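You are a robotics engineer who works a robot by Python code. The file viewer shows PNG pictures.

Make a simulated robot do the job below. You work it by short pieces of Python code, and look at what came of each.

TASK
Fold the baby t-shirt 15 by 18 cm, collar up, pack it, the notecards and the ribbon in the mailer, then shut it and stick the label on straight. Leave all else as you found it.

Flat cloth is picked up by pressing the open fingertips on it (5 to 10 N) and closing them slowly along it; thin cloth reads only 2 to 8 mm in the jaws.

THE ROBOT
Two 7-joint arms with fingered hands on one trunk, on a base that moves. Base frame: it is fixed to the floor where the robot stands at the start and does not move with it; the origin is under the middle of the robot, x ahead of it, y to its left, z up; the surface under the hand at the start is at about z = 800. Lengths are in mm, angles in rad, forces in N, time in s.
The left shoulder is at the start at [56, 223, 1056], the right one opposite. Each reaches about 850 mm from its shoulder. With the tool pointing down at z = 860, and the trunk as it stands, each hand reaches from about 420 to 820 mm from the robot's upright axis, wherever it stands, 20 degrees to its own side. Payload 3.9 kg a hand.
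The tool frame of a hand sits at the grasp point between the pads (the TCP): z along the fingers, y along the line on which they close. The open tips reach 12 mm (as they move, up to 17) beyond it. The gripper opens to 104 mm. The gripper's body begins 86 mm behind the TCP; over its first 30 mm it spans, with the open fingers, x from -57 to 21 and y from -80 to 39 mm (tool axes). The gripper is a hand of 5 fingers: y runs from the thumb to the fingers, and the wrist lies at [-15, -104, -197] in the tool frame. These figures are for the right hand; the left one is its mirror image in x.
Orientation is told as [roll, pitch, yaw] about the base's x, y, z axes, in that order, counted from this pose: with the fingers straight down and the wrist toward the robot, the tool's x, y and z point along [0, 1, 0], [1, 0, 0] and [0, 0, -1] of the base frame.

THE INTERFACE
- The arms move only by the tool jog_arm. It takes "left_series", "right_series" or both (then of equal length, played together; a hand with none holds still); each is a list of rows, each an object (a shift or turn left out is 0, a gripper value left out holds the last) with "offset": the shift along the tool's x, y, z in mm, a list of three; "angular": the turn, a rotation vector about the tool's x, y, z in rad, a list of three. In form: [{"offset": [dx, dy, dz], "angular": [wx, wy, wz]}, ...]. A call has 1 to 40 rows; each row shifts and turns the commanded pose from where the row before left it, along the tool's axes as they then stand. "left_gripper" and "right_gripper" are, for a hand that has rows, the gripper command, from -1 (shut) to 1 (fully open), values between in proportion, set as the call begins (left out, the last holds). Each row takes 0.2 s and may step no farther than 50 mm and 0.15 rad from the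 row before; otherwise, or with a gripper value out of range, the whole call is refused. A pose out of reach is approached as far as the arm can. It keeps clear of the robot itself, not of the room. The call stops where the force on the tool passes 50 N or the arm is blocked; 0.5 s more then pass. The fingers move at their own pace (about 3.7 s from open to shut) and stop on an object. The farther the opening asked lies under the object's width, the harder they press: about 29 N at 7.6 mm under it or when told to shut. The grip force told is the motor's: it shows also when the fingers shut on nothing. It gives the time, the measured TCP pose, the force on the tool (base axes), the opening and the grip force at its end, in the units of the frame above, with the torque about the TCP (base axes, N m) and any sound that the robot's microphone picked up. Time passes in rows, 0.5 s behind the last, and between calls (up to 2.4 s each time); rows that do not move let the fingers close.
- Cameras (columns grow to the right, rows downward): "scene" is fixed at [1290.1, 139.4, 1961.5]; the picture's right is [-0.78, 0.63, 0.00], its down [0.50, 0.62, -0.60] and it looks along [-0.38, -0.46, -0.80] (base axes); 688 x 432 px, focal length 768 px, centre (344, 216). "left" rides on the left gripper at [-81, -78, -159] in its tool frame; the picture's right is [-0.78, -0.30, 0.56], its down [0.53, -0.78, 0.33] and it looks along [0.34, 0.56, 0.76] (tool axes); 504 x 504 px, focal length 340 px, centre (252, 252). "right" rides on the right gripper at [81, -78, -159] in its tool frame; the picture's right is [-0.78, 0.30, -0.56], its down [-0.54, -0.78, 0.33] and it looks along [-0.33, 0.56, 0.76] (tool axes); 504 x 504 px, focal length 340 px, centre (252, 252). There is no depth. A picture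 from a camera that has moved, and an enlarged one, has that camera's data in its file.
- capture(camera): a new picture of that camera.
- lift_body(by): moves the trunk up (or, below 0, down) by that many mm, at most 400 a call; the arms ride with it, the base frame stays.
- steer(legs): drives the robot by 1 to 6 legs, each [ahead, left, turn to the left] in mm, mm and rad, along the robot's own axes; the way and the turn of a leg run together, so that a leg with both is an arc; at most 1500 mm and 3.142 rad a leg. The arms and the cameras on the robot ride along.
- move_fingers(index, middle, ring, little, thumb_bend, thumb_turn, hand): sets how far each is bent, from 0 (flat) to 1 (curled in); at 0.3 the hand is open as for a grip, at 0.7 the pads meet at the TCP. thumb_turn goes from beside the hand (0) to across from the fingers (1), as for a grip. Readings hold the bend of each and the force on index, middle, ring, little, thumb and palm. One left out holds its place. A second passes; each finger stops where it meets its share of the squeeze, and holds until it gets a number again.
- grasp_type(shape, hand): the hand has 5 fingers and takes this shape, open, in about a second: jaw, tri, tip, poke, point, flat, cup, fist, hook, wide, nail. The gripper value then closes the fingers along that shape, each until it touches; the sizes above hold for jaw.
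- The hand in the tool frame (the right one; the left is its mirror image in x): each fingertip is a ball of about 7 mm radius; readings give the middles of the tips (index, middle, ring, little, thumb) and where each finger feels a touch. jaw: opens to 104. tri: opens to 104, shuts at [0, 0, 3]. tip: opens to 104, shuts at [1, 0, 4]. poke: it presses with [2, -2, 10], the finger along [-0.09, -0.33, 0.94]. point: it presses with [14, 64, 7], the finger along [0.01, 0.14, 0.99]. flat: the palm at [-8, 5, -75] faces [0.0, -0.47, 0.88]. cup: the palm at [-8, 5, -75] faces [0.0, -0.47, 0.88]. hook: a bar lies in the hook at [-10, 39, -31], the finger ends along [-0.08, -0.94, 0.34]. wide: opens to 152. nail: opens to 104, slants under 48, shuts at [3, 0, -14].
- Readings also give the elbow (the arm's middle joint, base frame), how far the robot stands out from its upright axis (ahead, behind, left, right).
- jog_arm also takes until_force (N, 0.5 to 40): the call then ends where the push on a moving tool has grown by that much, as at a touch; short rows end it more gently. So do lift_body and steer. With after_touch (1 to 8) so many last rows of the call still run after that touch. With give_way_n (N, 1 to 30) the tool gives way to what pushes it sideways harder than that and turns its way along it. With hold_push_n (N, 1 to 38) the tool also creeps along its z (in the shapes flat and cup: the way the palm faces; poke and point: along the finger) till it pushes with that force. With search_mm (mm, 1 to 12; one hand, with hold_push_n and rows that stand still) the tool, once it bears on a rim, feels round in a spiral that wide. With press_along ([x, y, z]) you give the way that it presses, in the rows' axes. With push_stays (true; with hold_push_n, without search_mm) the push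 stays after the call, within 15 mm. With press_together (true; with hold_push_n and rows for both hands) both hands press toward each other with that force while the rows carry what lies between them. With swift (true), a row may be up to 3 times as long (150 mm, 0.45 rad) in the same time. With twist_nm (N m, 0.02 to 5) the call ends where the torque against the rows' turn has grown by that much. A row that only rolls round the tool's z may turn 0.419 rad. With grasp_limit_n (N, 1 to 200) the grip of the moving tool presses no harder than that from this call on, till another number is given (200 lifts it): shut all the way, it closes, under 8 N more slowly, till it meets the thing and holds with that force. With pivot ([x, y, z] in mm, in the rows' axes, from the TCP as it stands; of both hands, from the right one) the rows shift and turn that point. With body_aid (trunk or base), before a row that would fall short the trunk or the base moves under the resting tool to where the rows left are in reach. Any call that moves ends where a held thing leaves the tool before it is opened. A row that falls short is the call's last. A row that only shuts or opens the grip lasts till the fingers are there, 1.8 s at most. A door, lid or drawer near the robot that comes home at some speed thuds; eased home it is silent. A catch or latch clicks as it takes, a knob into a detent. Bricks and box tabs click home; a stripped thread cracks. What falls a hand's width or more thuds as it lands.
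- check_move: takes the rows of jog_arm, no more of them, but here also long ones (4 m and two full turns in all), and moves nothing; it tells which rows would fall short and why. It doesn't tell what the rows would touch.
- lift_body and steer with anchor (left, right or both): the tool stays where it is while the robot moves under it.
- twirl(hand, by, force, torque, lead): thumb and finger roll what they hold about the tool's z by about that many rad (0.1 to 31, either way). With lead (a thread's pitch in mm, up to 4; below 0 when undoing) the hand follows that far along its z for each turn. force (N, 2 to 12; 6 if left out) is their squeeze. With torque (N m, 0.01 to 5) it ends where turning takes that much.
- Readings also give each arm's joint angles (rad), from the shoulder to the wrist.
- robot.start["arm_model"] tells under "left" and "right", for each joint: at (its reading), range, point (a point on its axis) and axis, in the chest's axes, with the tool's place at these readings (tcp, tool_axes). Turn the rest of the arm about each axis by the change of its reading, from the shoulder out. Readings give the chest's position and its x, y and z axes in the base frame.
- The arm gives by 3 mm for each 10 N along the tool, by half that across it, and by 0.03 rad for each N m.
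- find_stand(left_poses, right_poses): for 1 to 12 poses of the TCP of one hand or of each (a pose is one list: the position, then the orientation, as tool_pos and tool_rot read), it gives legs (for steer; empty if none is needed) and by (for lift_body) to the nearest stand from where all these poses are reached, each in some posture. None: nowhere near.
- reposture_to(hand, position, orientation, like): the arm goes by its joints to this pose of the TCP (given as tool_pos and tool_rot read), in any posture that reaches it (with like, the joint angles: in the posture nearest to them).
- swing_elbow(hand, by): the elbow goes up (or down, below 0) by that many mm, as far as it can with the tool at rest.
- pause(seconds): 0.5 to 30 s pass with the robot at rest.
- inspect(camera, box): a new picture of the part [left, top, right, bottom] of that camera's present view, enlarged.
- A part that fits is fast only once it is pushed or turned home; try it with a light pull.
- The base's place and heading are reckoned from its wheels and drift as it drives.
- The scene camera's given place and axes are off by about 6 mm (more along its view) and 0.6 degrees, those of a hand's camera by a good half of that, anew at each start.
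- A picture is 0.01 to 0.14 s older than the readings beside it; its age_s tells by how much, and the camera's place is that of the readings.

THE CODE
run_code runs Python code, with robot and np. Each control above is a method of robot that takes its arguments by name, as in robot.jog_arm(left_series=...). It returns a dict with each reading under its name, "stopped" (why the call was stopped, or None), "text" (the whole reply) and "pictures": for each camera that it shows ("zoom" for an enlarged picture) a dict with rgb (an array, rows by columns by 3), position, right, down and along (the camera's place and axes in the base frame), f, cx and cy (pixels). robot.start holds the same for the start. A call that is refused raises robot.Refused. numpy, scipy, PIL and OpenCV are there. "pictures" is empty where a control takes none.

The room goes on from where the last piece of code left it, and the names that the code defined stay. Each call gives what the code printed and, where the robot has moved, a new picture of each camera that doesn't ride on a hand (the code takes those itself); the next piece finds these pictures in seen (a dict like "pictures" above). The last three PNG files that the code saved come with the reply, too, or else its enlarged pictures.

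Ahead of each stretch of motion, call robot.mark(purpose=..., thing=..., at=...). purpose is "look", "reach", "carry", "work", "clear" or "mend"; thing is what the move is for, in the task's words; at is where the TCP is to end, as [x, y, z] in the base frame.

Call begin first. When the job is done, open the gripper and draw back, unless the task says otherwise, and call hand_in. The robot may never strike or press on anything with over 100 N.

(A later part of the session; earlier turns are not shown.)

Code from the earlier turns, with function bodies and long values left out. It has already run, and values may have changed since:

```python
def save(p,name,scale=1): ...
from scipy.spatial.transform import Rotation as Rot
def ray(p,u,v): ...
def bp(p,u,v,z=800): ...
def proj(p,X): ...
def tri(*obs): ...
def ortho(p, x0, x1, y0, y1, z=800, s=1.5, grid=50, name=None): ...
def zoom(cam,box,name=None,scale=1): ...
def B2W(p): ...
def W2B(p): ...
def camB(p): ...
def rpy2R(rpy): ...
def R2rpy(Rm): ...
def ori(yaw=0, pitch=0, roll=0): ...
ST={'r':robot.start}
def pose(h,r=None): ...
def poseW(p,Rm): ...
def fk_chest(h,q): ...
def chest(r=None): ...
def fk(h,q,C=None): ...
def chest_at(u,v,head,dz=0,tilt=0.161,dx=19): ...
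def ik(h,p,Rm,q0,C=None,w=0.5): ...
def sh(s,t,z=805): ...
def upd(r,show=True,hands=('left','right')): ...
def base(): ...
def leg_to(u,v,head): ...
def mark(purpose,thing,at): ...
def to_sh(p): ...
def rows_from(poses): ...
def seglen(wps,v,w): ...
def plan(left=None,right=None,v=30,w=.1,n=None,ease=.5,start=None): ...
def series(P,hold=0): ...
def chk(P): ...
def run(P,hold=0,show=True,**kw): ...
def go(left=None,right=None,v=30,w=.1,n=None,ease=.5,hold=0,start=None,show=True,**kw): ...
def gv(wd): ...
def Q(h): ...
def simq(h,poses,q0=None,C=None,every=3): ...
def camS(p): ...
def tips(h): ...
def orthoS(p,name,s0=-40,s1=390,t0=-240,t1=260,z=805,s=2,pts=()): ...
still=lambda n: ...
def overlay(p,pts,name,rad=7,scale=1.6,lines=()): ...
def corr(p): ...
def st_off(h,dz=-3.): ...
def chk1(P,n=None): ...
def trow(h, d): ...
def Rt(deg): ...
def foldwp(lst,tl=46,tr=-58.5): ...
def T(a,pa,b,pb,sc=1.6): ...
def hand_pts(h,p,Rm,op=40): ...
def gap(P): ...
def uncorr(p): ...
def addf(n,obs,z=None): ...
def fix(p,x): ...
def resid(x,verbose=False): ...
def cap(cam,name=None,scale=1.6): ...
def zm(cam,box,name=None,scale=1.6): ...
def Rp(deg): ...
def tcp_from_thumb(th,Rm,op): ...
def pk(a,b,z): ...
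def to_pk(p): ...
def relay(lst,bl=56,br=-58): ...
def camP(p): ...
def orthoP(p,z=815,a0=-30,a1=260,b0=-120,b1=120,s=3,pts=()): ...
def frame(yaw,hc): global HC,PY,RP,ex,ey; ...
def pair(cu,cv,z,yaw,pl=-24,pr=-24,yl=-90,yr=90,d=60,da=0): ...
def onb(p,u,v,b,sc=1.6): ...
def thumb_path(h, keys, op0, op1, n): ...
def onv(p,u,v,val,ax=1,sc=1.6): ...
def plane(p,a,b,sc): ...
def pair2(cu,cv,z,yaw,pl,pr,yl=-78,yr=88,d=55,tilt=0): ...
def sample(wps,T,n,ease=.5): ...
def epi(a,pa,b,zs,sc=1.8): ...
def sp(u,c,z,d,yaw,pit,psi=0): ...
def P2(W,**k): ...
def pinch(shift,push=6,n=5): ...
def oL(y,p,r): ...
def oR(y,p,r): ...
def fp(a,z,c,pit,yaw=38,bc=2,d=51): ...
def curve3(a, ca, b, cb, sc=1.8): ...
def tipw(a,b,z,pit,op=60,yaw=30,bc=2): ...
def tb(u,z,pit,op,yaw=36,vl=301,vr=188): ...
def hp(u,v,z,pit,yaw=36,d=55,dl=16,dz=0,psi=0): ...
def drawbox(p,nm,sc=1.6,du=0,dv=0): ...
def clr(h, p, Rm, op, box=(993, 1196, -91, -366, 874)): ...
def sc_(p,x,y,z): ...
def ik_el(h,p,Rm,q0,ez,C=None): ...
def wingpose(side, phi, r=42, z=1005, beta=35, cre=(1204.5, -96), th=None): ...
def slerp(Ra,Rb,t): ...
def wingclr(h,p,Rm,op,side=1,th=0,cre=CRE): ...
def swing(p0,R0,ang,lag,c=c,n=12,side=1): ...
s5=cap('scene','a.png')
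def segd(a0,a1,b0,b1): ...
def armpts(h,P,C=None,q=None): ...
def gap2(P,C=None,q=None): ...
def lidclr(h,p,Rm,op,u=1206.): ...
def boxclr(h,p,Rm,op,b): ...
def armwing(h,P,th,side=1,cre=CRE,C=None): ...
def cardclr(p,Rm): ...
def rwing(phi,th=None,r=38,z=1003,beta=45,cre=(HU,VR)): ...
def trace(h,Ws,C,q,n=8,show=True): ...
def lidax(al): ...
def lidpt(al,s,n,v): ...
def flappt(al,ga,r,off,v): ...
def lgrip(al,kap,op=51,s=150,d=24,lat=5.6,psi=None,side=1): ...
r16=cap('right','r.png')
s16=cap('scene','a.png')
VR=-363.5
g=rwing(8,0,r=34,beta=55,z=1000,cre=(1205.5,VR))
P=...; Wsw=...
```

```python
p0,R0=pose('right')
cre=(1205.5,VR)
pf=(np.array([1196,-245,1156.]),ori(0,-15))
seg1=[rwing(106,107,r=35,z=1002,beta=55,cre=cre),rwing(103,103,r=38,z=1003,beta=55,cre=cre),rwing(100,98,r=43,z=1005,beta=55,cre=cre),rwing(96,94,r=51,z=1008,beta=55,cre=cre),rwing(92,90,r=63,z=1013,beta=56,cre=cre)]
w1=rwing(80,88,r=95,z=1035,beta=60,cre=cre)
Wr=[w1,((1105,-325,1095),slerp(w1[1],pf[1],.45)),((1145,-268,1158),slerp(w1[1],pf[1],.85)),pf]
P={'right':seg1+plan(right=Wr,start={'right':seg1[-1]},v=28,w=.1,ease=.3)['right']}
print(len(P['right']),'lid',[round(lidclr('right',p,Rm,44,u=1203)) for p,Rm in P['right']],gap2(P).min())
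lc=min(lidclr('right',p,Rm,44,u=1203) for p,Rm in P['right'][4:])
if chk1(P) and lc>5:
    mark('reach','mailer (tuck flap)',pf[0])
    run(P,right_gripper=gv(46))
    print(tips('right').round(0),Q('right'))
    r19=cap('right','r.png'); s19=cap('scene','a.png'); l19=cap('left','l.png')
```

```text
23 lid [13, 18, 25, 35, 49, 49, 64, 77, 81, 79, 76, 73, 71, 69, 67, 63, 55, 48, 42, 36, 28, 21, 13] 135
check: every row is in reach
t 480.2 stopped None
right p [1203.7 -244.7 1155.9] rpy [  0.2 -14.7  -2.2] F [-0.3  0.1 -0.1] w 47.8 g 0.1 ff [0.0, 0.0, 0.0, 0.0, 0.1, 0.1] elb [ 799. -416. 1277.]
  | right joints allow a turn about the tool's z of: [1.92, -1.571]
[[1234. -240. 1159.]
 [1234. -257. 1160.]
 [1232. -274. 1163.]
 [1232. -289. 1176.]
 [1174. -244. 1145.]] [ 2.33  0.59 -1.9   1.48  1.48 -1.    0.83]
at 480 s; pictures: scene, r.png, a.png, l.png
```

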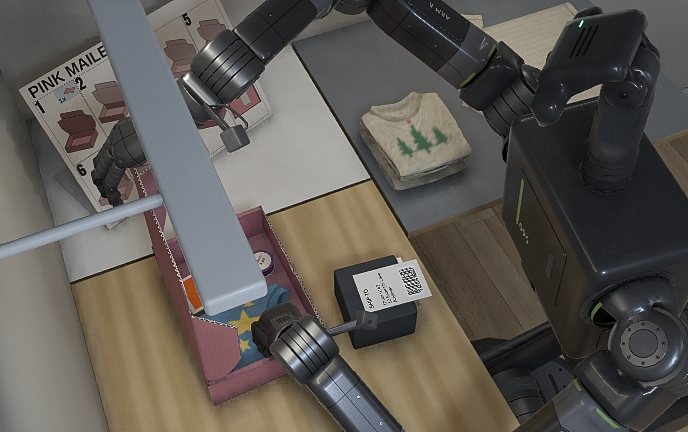

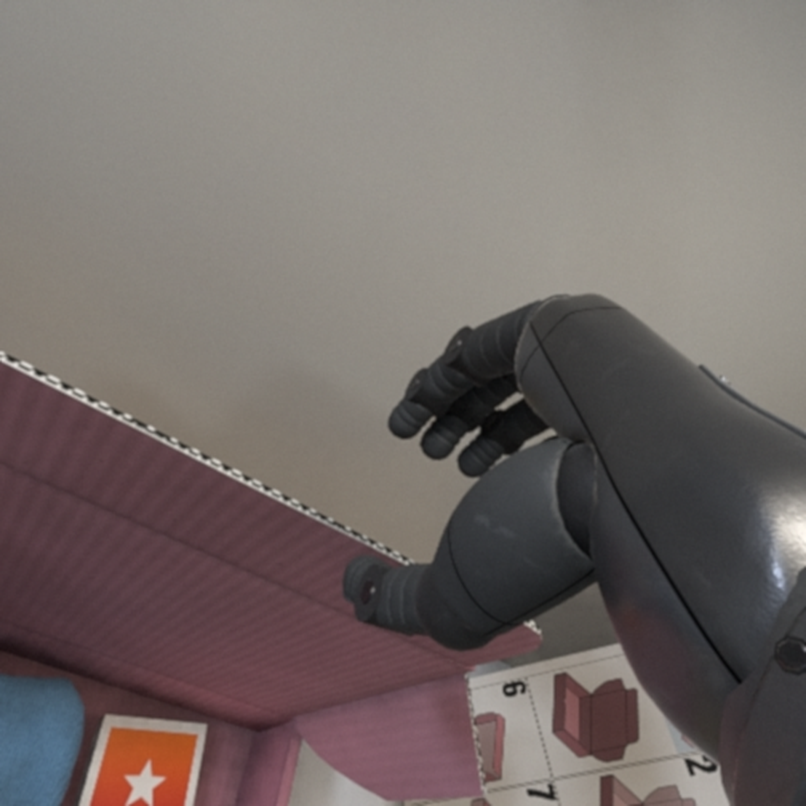

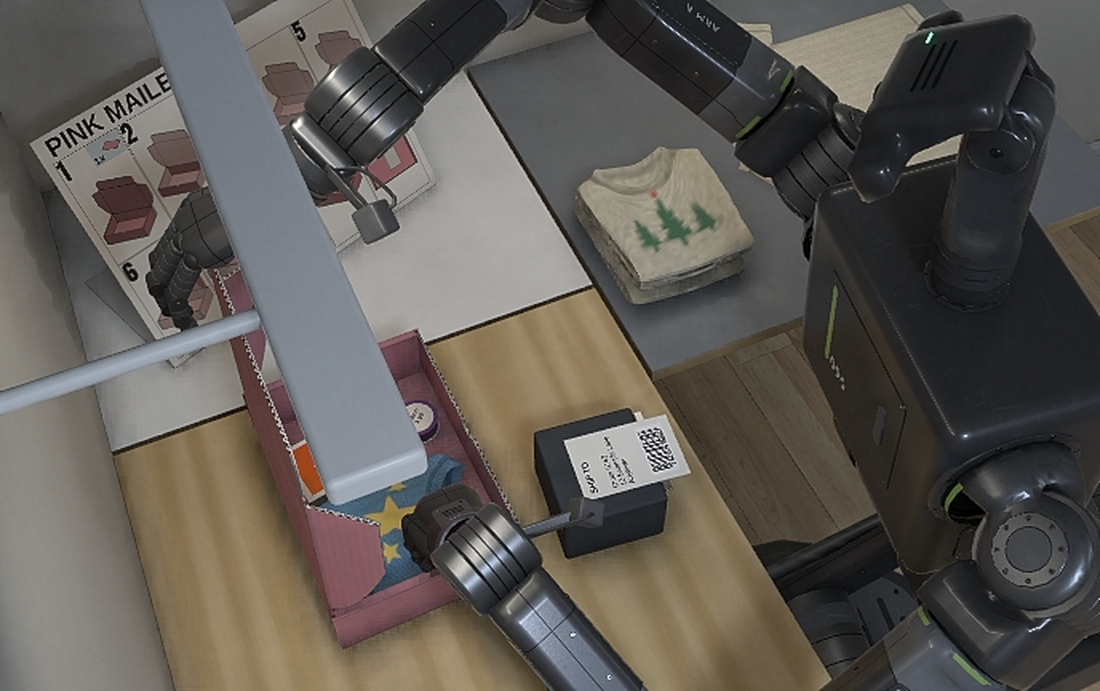

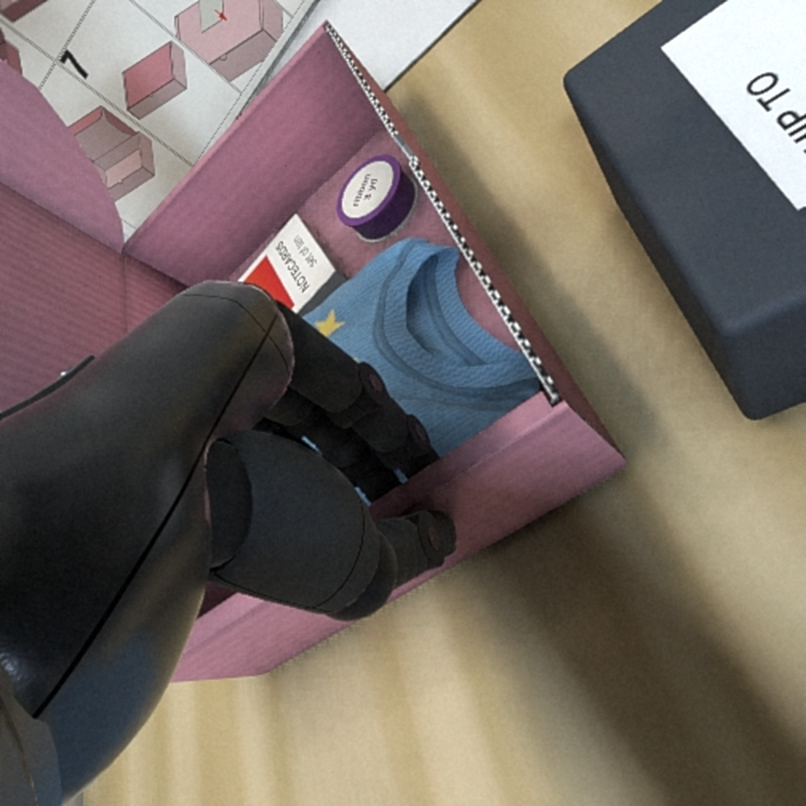

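```python
print('flap top scene',[sc_(s19,x,y,1131).round(1) for x,y in [(222,290),(250,352),(289,440)]])
print('flap top R',[sc_(r19,x,y,1131).round(1) for x,y in [(2,357),(200,459),(408,563)]],'crease',[sc_(r19,x,y,1070).round(1) for x,y in [(2,463),(200,550),(468,668)]])
print('wing corner',sc_(r19,483,795,1043).round(1),'wing top at crease',sc_(r19,467,677,1062).round(1),'hinge',sc_(r19,298,716,874).round(1),sc_(r19,258,731,874).round(1))
print('box L',sc_(l19,326,22,874).round(1),sc_(l19,558,401,874).round(1),sc_(l19,124,253,874).round(1),sc_(l19,625,462,801).round(1))
```

```text
flap top scene [array([1196., -269., 1131.]), array([1192., -194., 1131.]), array([1187.,  -96., 1131.])]
flap top R [array([1195., -118., 1131.]), array([1196., -181., 1131.]), array([1198., -269., 1131.])] crease [array([1197., -127., 1070.]), array([1199., -206., 1070.]), array([1201., -357., 1070.])]
wing corner [1156. -395. 1043.] wing top at crease [1200. -364. 1062.] hinge [1212. -365.  874.] [1195. -337.  874.]
box L [1008. -367.  874.] [1003.  -86.  874.] [1202. -353.  874.] [1003.  -86.  801.]
at 480 s; pictures: none, as the robot has not moved
```

```python
BY=1.0  # box yaw, deg
FC=np.array([1199.5,-245,1070.]); AL0=2.6
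def fdir(ga):
    S,N=lidax(ga); Rz=Rot.from_euler('z',np.radians(BY)).as_matrix(); return Rz@S,Rz@N
g=(FC+46*fdir(AL0)[0]+[0,0,2],ori(BY,-12))
mark('reach','mailer (tuck flap)',g[0])
go(right=[g],n=4,right_gripper=gv(26))
upd(robot.jog_arm(right_series=still(3),right_gripper=-1,grasp_limit_n=15),hands=('right',))
print(tips('right').round(0))
p0,R0=pose('right'); ax=Rot.from_euler('z',np.radians(BY)).apply([0,-1,0])
def rot_about(p,Rm,c,ax,a,b=None):
    Ra=Rot.from_rotvec(ax*np.radians(a)).as_matrix(); Rb=Rot.from_rotvec(ax*np.radians(a if b is None else b)).as_matrix()
    return c+Ra@(p-c),Rb@Rm
Wf=[rot_about(p0,R0,FC,ax,85*t,71*t) for t in np.linspace(0,1,9)[1:]]
P=plan(right=Wf,w=.1,ease=.3); print(len(P['right']),gap2(P)); chk1(P); simq('right',P['right'],every=3)
print(Wf[-1][0],np.degrees(R2rpy(Wf[-1][1])))
r20=cap('right','r.png')
```

```text
t 481.4 stopped None
right p [1197.6 -245.9 1118.3] rpy [ -0.  -11.9   1.4] F [-0.1  0.1 -0.4] w 27.5 g 0.1 ff [0.0, 0.0, 0.2, 0.1, 0.0, 0.0] elb [ 801. -428. 1260.]
  | right joints allow a turn about the tool's z of: [2.094, -1.571]
t 483.4 stopped None
right p [1197.5 -245.3 1117.7] rpy [ -0.1 -11.8   1.7] F [-0.2 -0.3 -0.2] w 1.3 g 15.0 ff [5.6, 2.1, 2.0, 3.0, 13.0, 0.0] elb [ 801. -428. 1259.]
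  | right joints allow a turn about the tool's z of: [2.094, -1.571]
[[1202. -239. 1116.]
 [1203. -255. 1116.]
 [1202. -273. 1118.]
 [1201. -287. 1130.]
 [1189. -246. 1114.]]
14 [175 172 168 165 160 156 149 138 127 114 101  90  78  66]
check: every row is in reach
right 0 [1198. -245. 1118.] [ 2.26  0.64 -1.9   1.52  1.49 -0.96  0.76] 0.0 0.0 elb [ 802. -427. 1259.] wr [1055. -264. 1289.]
right 3 [1184. -246. 1115.] [ 2.24  0.79 -1.9   1.81  1.05 -0.85  1.11] 0.0 0.0 elb [ 772. -461. 1239.] wr [1003. -265. 1246.]
right 6 [1168. -246. 1106.] [ 2.05  0.93 -1.82  2.06  0.39 -0.88  1.5 ] 0.0 0.0 elb [ 755. -492. 1185.] wr [ 956. -266. 1175.]
right 9 [1157. -246. 1091.] [ 1.77  1.   -1.77  2.17 -0.3  -0.99  1.82] 0.0 0.0 elb [ 749. -504. 1127.] wr [ 934. -266. 1089.]
right 12 [1152. -246. 1076.] [ 1.56  0.96 -1.79  2.1  -0.84 -1.15  2.07] 0.0 0.0 elb [ 758. -499. 1085.] wr [ 939. -266. 1013.]
right 13 [1152. -246. 1072.] [ 1.52  0.94 -1.8   2.06 -0.96 -1.2   2.13] 0.0 0.0 elb [ 763. -495. 1076.] wr [ 943. -266.  993.]
[1151.82 -246.1  1072.16] [ -5.52 -82.77   6.6 ]
at 483 s; pictures: scene, r.png
```

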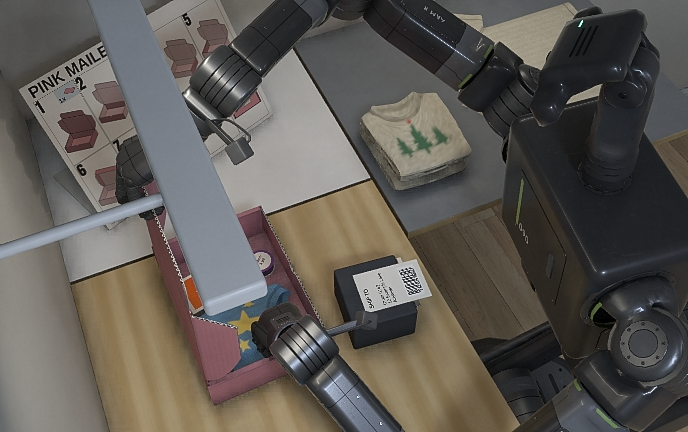

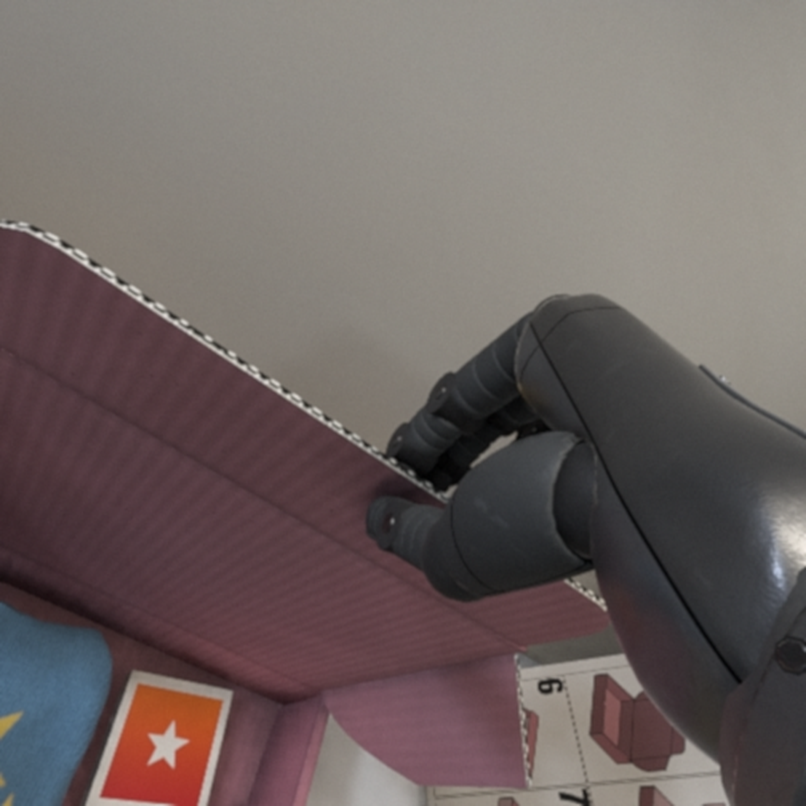

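```python
mark('work','mailer (fold the tuck flap in)',Wf[-1][0])
r=run(P,until_force=14)
print(tips('right').round(0),ST['r']['right_ft_torque'],ST['r']['right_bend'])
r21=cap('right','r.png'); s21=cap('scene','a.png')
```

```text
t 485.9 stopped stopped in row 9 (right hand): the force on the tool changed by as much as was asked; the commanded pose now lies on the row's line, as far along as the tool got
right p [1159.8 -245.7 1109.1] rpy [ -1.9 -52.9   3.4] F [-2.1  0.6  1.3] w 0.3 g 14.6 ff [6.3, 2.5, 3.9, 4.3, 16.1, 0.0] elb [ 748. -499. 1172.]
  | right joints allow a turn about the tool's z of: [1.92, -5.76]
  | stopped in row 9 (right hand): the force on the tool changed by as much as was asked; the commanded pose now lies on the row's line, as far along as the tool got
[[1166. -240. 1112.]
 [1165. -256. 1112.]
 [1165. -273. 1113.]
 [1157. -288. 1125.]
 [1157. -246. 1101.]] [-0.11, -0.09, -0.06] [0.7, 0.71, 0.7, 0.7, 0.68, 1.0]
at 486 s; pictures: scene, r.png, a.png
```

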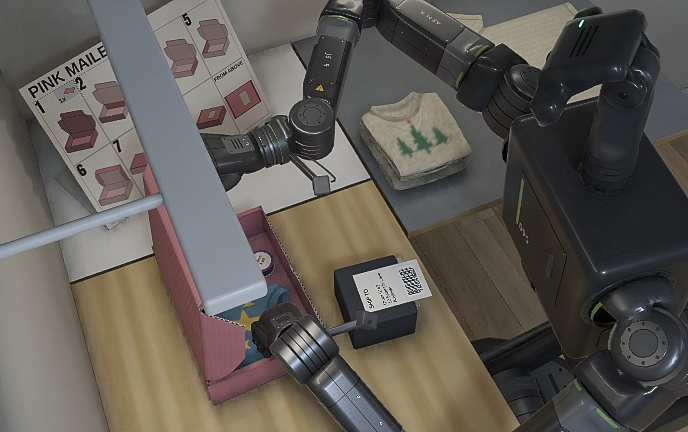

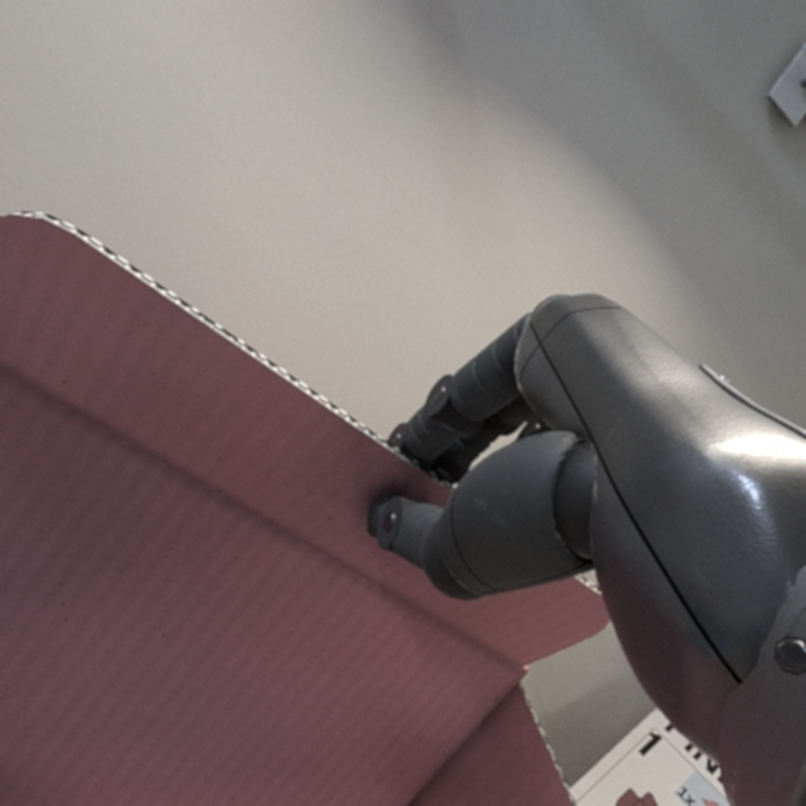

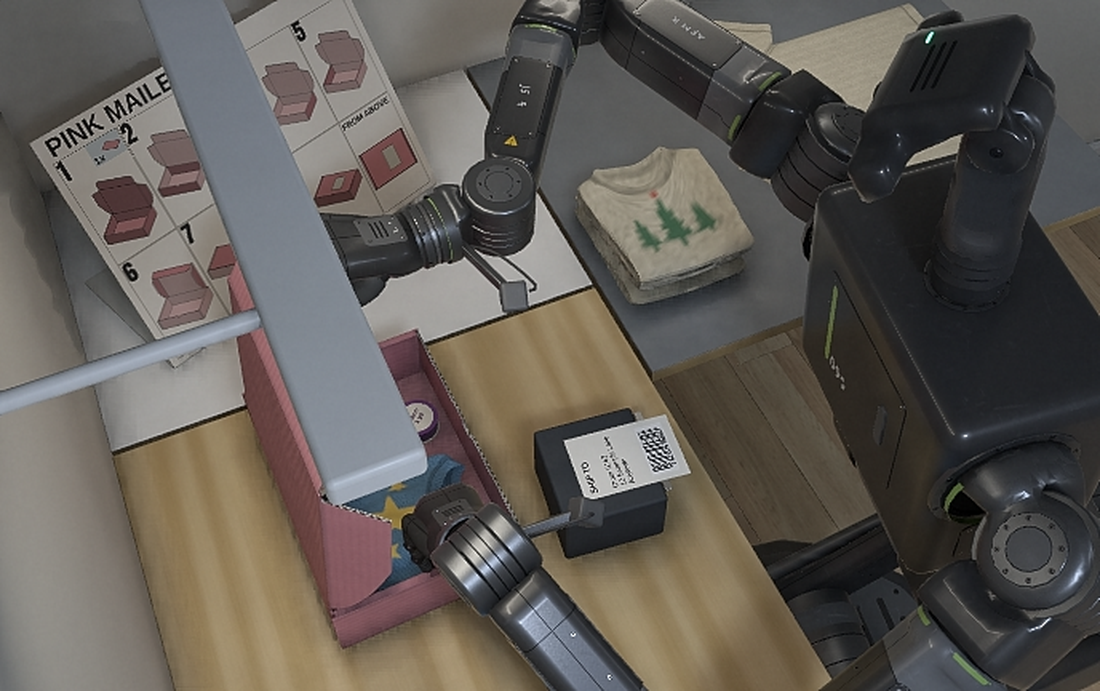

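```python
print('crease',[sc_(r21,x,y,1069).round(1) for x,y in [(2,363),(250,508),(525,670)]])
print('scene lid corner',sc_(s21,323,501,1069).round(1),'before',sc_(s19,305,507,1069).round(1),sc_(s5,295,506,1069).round(1))
def on_cyl(p,x,y,c,rad):
    from scipy.optimize import brentq
    o=np.array(onv(p,x,y,1100,0)); o2=np.array(onv(p,x,y,1250,0)); 
    f=lambda t:np.hypot(*( (o+(o2-o)*t-c)[[0,2]]))-rad
    ts=np.linspace(-.5,1,300); v=[f(t) for t in ts]
    return [ (o+(o2-o)*brentq(f,a,b)).round(1) for a,b,va,vb in zip(ts,ts[1:],v,v[1:]) if va*vb<0]
cc=sc_(r21,250,508,1069)
for x,y in [(100,250),(380,440)]: print('edge',on_cyl(r21,x,y,cc,62))
upd(ST['r'],hands=('left',))
```

```text
crease [array([1185., -115., 1069.]), array([1186., -210., 1069.]), array([1187., -360., 1069.])]
scene lid corner [1177.  -69. 1069.] before [1192.  -70. 1069.] [1200.  -74. 1069.]
edge [array([1152.1, -126.7, 1120.9]), array([1229. , -107.4, 1113.6])]
edge [array([1153.3, -225.2, 1121.7]), array([1227.5, -249.1, 1115. ])]
t 485.9 stopped stopped in row 9 (right hand): the force on the tool changed by as much as was asked; the commanded pose now lies on the row's line, as far along as the tool got
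left p [1061.5  -90.7  859.3] rpy [  0.3   0.  -90.4] F [0.7 1.5 6.8] w 2.4 g 14.2 ff [3.9, 5.1, 0.7, 5.1, 15.8, 0.1] elb [957. 257. 919.]
  | right joints allow a turn about the tool's z of: [1.92, -5.76]
  | stopped in row 9 (right hand): the force on the tool changed by as much as was asked; the commanded pose now lies on the row's line, as far along as the tool got
at 486 s; pictures: none, as the robot has not moved
```

```python
HG=np.array([1208.5,-245.7,874.])
def crease(al): return HG+196*fdir(al)[0]
p0,R0=pose('right')
Wf=[]
for t in np.linspace(0,1,7)[1:]:
    al=6.6-1.6*t; ab=33+(88-33)*t
    Wf.append((crease(al)+47.8*fdir(ab)[0]+[0,0,.3],rot_about(p0,R0,p0,ax,35*min(1,t*1.15))[1]))
print(crease(6.6)+47.8*fdir(33)[0],p0)
P=plan(right=Wf,n=10,ease=.3); print(gap2(P))
if chk1(P) and gap2(P).min()>30:
    r=run(P,until_force=25)
    print(tips('right').round(0),ST['r']['right_ft_torque'],ST['r']['right_bend'],Q('right'))
    r22=cap('right','r.png'); s22=cap('scene','a.png')
```

```text
[1159.95 -246.55 1108.79] [1159.81 -245.68 1109.1 ]
[140 136 132 124 115 107  99  90  80  71  61]
check: every row is in reach
t 488.6 stopped None
right p [1142.9 -246.2 1073.9] rpy [-42.  -87.7  42.7] F [-4.2  2.7  4.2] w 0.0 g 15.0 ff [8.4, 3.9, 3.4, 0.9, 10.4, 0.1] elb [ 769. -493. 1077.]
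  | right joints allow a turn about the tool's z of: [3.316, -2.094]
[[1146. -241. 1079.]
 [1146. -257. 1079.]
 [1144. -274. 1080.]
 [1131. -289. 1080.]
 [1145. -247. 1066.]] [0.16, -0.32, -0.6] [0.7, 0.7, 0.71, 0.71, 0.69, 1.0] [ 1.54  0.92 -1.87  2.04 -1.07 -1.3   2.17]
at 489 s; pictures: scene, r.png, a.png
```

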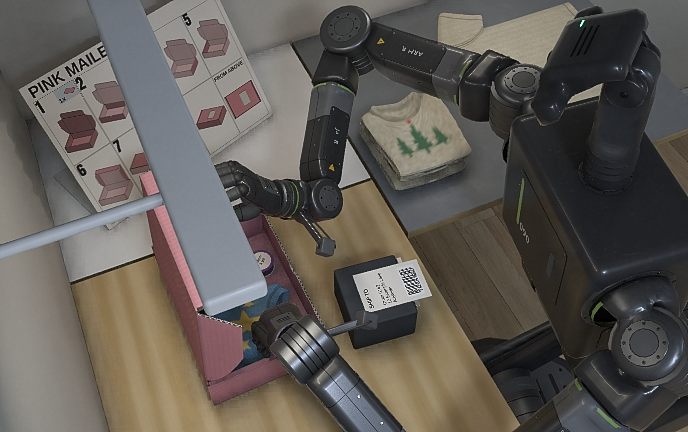

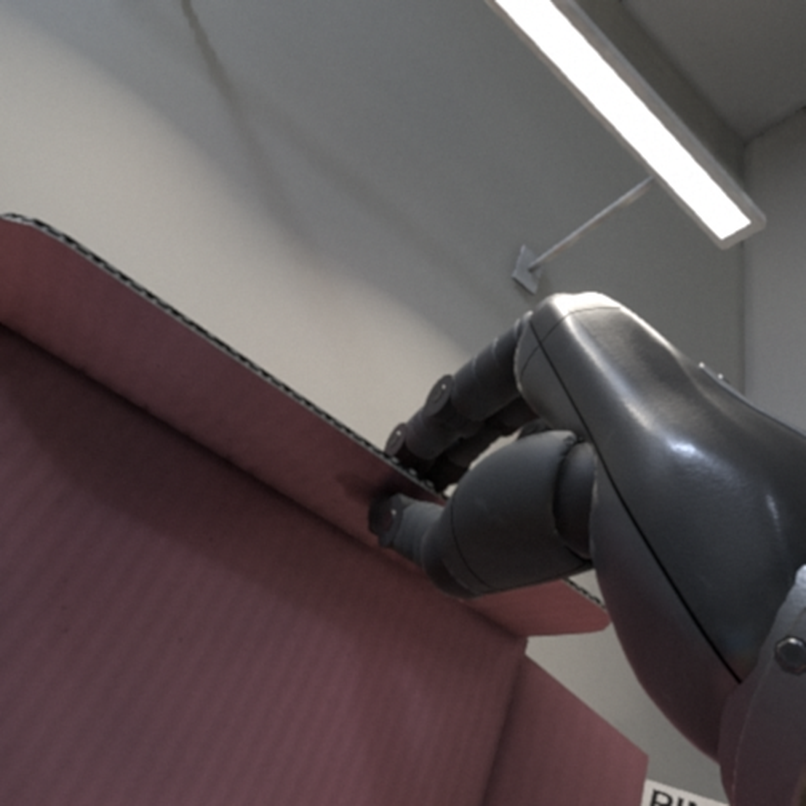

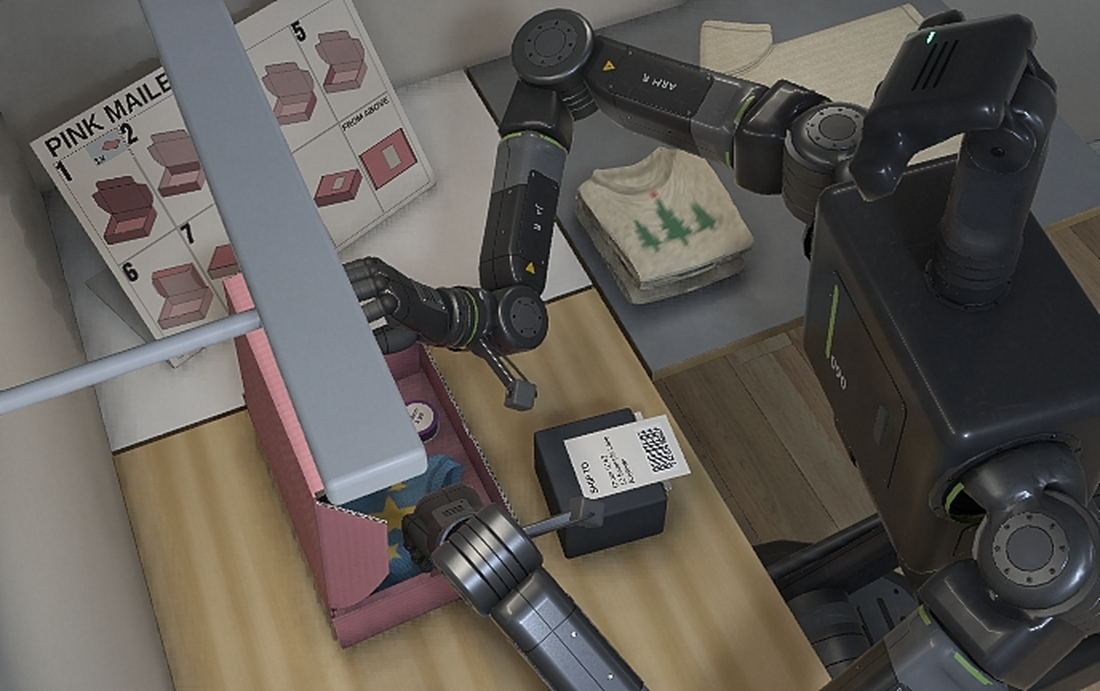

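```python
upd(robot.move_fingers(thumb_bend=0.45,hand='right'),hands=('right',))
t_=tips('right'); print(t_.round(1))
p0,R0=pose('right'); f0=(t_[0]+t_[1])/2
cr=crease(5.0); cr[1]=f0[1]
d=f0-cr; rr=np.hypot(d[0],d[2]); print('cr',cr.round(1),'d',d.round(1))
a0=np.degrees(np.arctan2(-d[0],d[2])+np.arcsin(6.3/rr)); r0_=np.sqrt(rr**2-6.3**2); print(a0,r0_)
def ftip(ab,r): 
    w,n=fdir(ab); return cr+r*w+6.3*n
Wf=[(p0+ftip(ab,r0_-4.5*np.radians(ab-a0))-f0,R0) for ab in np.linspace(a0,146,6)[1:]]
P=plan(right=Wf,n=7,ease=.3); print(gap2(P),[w[0].round(0) for w in Wf])
if chk1(P) and gap2(P).min()>20:
    r=run(P,hold=2,until_force=14)
    print(tips('right').round(0),ST['r']['right_ft_torque'])
r23=cap('right','r.png'); s23=cap('scene','a.png')
```

```text
t 489.9 stopped None
right p [1142.8 -246.1 1072.5] rpy [-41.8 -87.7  42.5] F [-4.4  3.3  2.2] w 32.3 g 2.6 ff [1.1, 1.4, 1.3, 1.1, 0.0, 0.1] elb [ 769. -493. 1076.]
[[1148.4 -240.  1080.1]
 [1147.8 -256.8 1079.6]
 [1144.4 -274.3 1078.9]
 [1130.3 -288.1 1080.2]
 [1143.  -250.9 1033.4]]
cr [1191.4 -248.4 1069.3] d [-43.3   0.   10.6]
84.4236388743254 44.15395385704647
[59 58 56 53 49 45 41 38] [array([1143., -247., 1063.]), array([1144., -247., 1054.]), array([1148., -247., 1046.]), array([1153., -247., 1039.]), array([1159., -247., 1033.])]
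check: every row is in reach
t 492.2 stopped None
right p [1159.3 -246.6 1033.1] rpy [-41.5 -87.9  42.3] F [-4.8  2.9  2.1] w 31.8 g 2.4 ff [1.6, 3.0, 0.1, 0.1, 0.0, 0.0] elb [ 784. -481. 1058.]
  | right joints allow a turn about the tool's z of: [3.316, -2.094]
[[1167. -241. 1042.]
 [1165. -258. 1042.]
 [1160. -275. 1039.]
 [1147. -289. 1039.]
 [1161. -252.  995.]] [0.23, -0.39, -0.59]
at 492 s; pictures: scene, r.png, a.png
```

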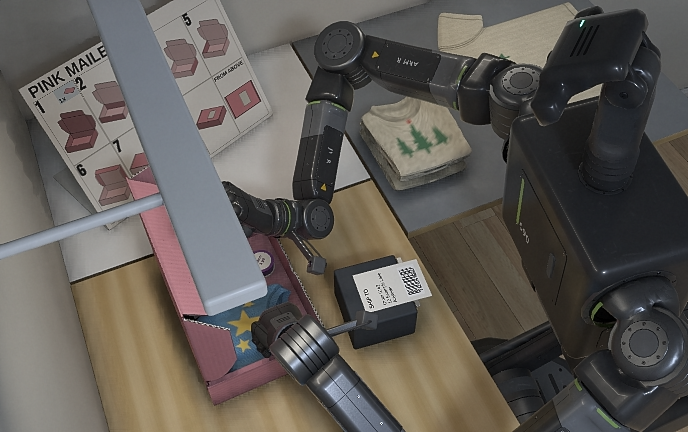

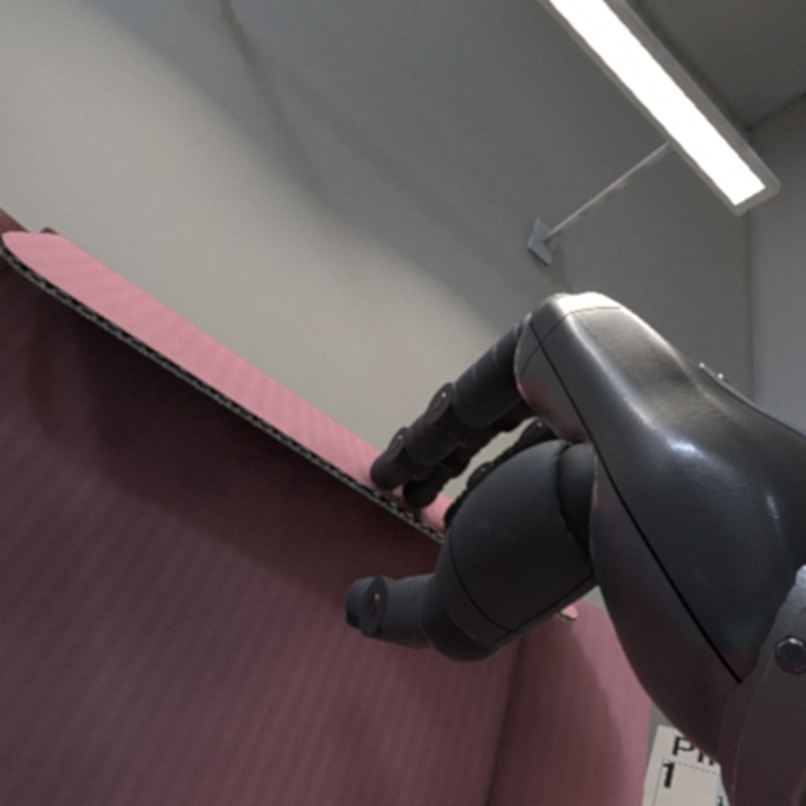

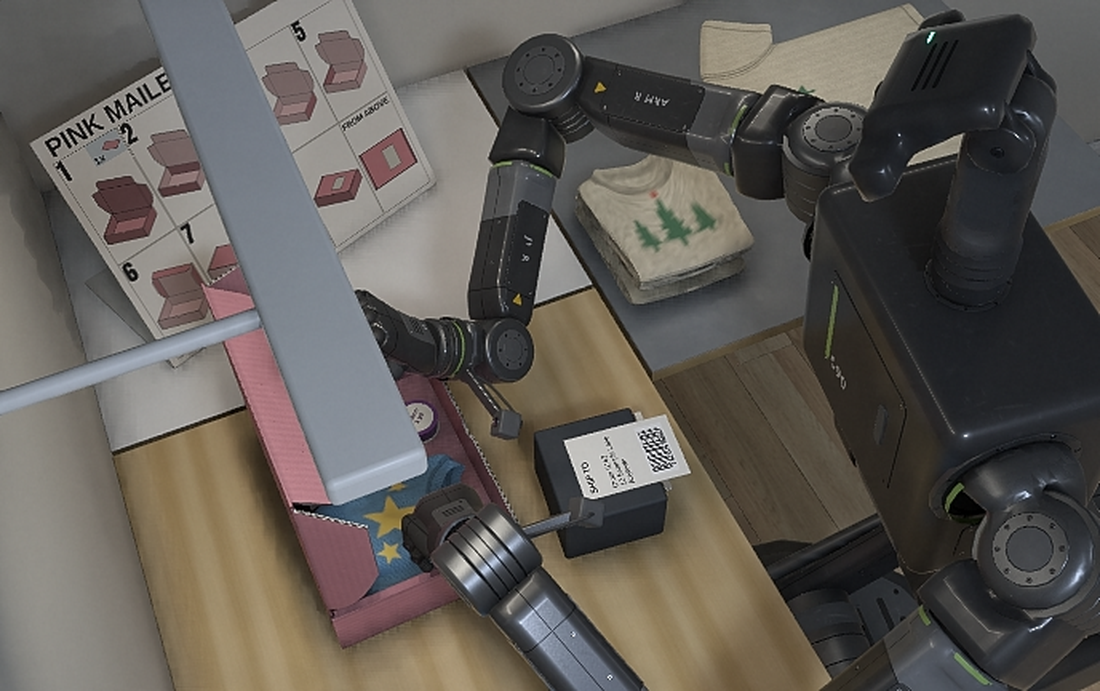

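```python
p0,R0=pose('right'); t_=tips('right'); fl=R0.T@((t_[0]+t_[1])/2-p0)
def at_tip(pt,Rm,fl=fl): return (np.array(pt,float)-Rm@fl,Rm)
Wr=[at_tip((1152,-249,1066),ori(1,-85)),at_tip((1152,-249,1094),ori(1,-78)),at_tip((1132,-251,1112),ori(1,-68)),at_tip((1092,-262,1112),ori(2,-55))]
P=plan(right=Wr,v=16,w=.08); print(len(P['right']),gap2(P).min())
if chk1(P):
    mark('clear','mailer (tuck flap)',Wr[-1][0])
    run(P)
    print(tips('right').round(0),Q('right'))
    r24=cap('right','r.png'); s24=cap('scene','a.png'); l24=cap('left','l.png')
```

```text
10 38
check: every row is in reach
t 494.7 stopped None
right p [1082.7 -259.8 1106.9] rpy [ -0.  -54.7   1.9] F [-1.3  1.3 -1.3] w 31.7 g 0.2 ff [0.0, 0.0, 0.1, 0.0, 0.0, 0.0] elb [ 684. -526. 1149.]
  | right joints allow a turn about the tool's z of: [1.571, -0.873]
[[1090. -255. 1109.]
 [1089. -270. 1110.]
 [1086. -288. 1111.]
 [1077. -302. 1118.]
 [1061. -265. 1074.]] [ 1.99  1.19 -1.81  2.4   0.05 -0.98  1.65]
at 495 s; pictures: scene, r.png, a.png, l.png
```

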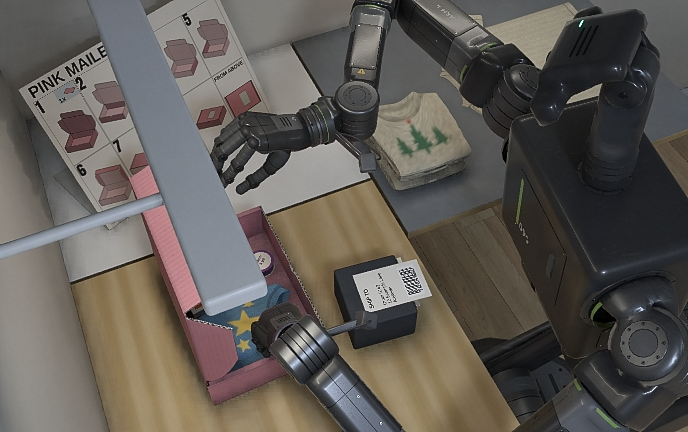

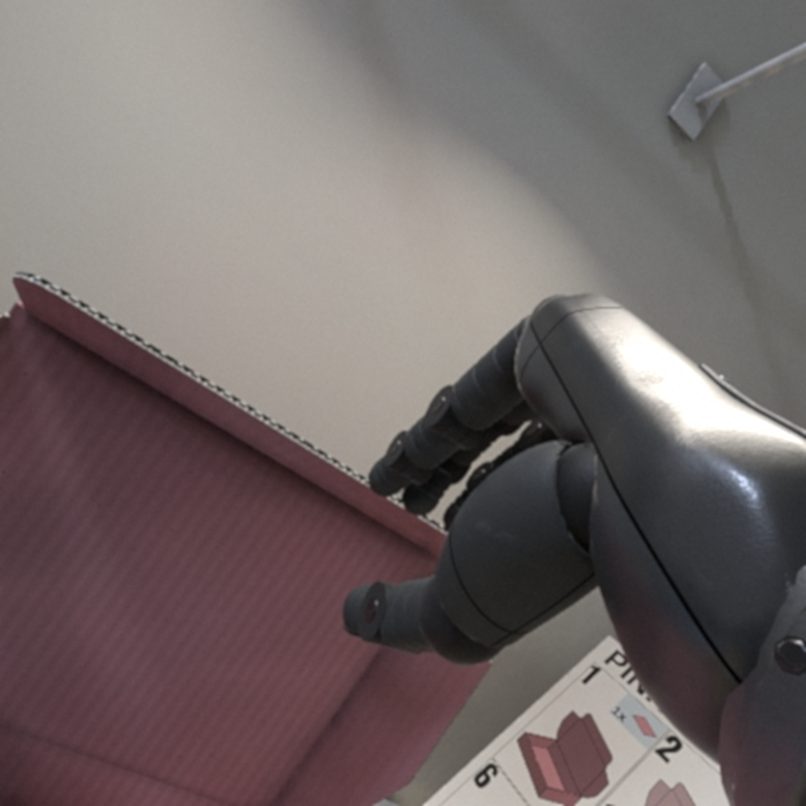

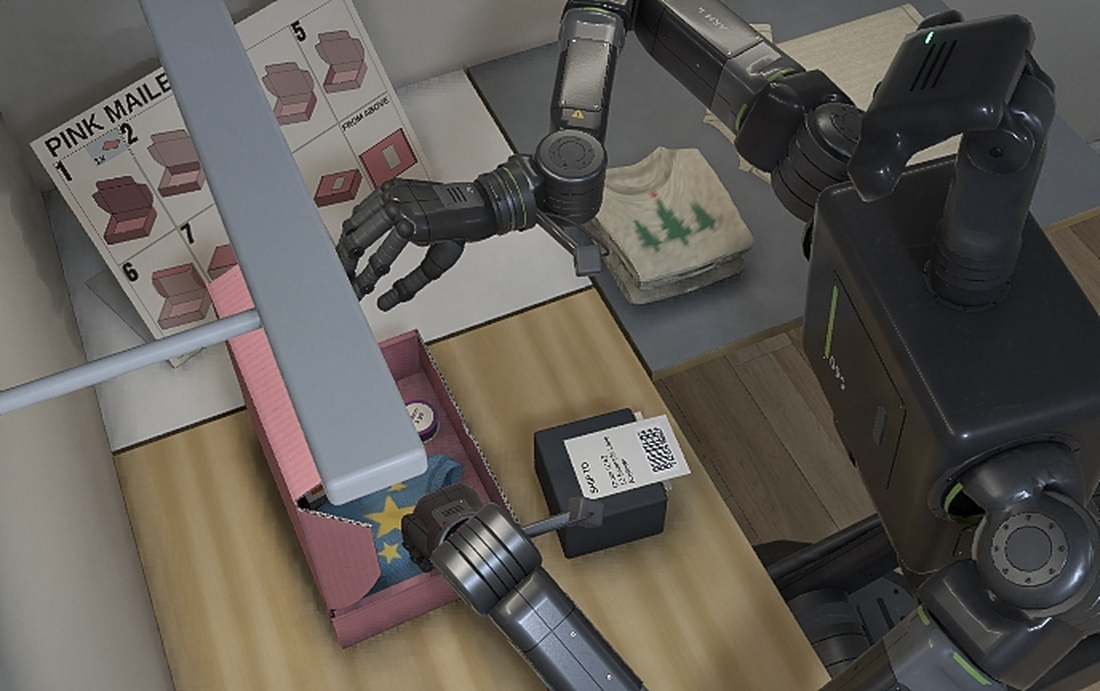

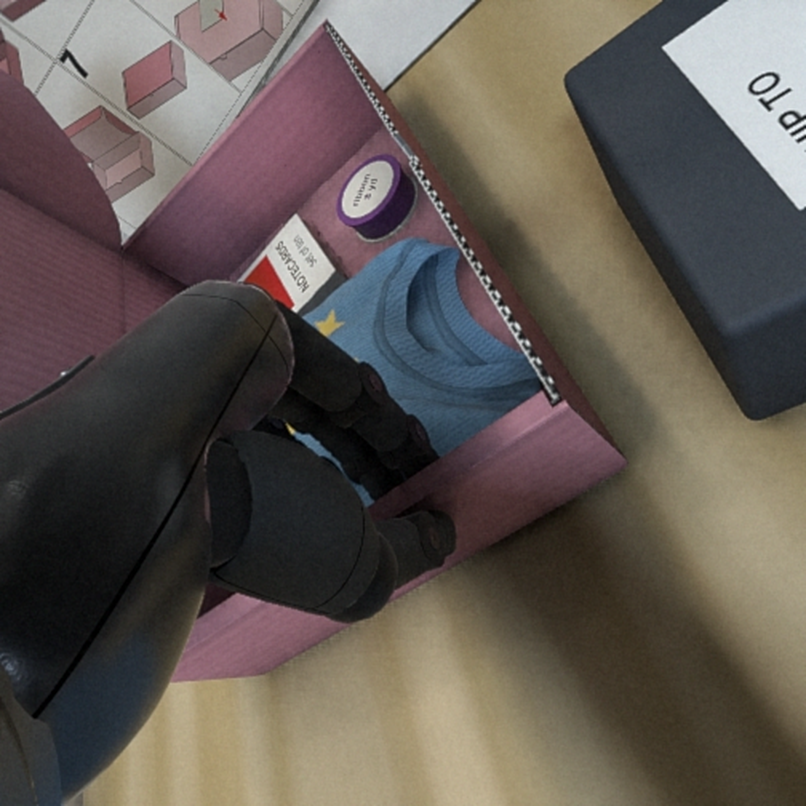

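```python
print('lid corner scene',sc_(s24,299,507,1069).round(1),sc_(s24,208,286,1069).round(1))
print('lid corner R',onv(r24,17,308,1204,0).round(1),onv(r24,17,308,-93,1).round(1))
cc=np.array([1206,-200,1069.5])
print('crease R',[onv(r24,x,y,1206,0).round(1) for x,y in [(100,357),(300,474),(430,552)]])
for x,y in [(100,322),(250,412),(350,475)]: print('edge',on_cyl(r24,x,y,cc,62))
print('hinge R',[onv(r24,x,y,1207,0).round(1) for x,y in [(2,728),(240,800)]],'crease right',[onv(r24,x,y,1208,0).round(1) for x,y in [(365,672),(285,795)]],'wing corner',sc_(r24,490,664,1043).round(1))
print('box',sc_(l24,326,22,874).round(1),sc_(l24,558,401,874).round(1),sc_(l24,121,248,874).round(1),sc_(l24,625,462,801).round(1),sc_(l24,262,674,874).round(1))
print('wall tips',tips('left').round(1))
```

```text
lid corner scene [1197.  -72. 1069.] [1206. -334. 1069.]
lid corner R [1204.   -94.1 1068.8] [1207.7  -93.  1068. ]
crease R [array([1206. , -135.1, 1068.7]), array([1206. , -253.5, 1070.3]), array([1206. , -349.3, 1070.5])]
edge [array([1148.5, -137.1, 1092.6])]
edge [array([1148.9, -206. , 1093.7])]
edge [array([1148.8, -260.5, 1093.5])]
hinge R [array([1207. , -198.9,  872.7]), array([1207. , -338.5,  881.3])] crease right [array([1208. , -360.3,  984.8]), array([1208. , -362.7,  893.5])] wing corner [1160. -396. 1043.]
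box [1008. -367.  874.] [1004.  -86.  874.] [1205. -362.  874.] [1003.  -86.  801.] [1132.  -58.  874.]
wall tips [[1055.4  -96.9  854.3]
 [1072.   -96.6  855.5]
 [1089.3  -97.5  859. ]
 [1105.1  -94.2  872. ]
 [1061.4  -77.2  856.1]]
at 495 s; pictures: none, as the robot has not moved
```

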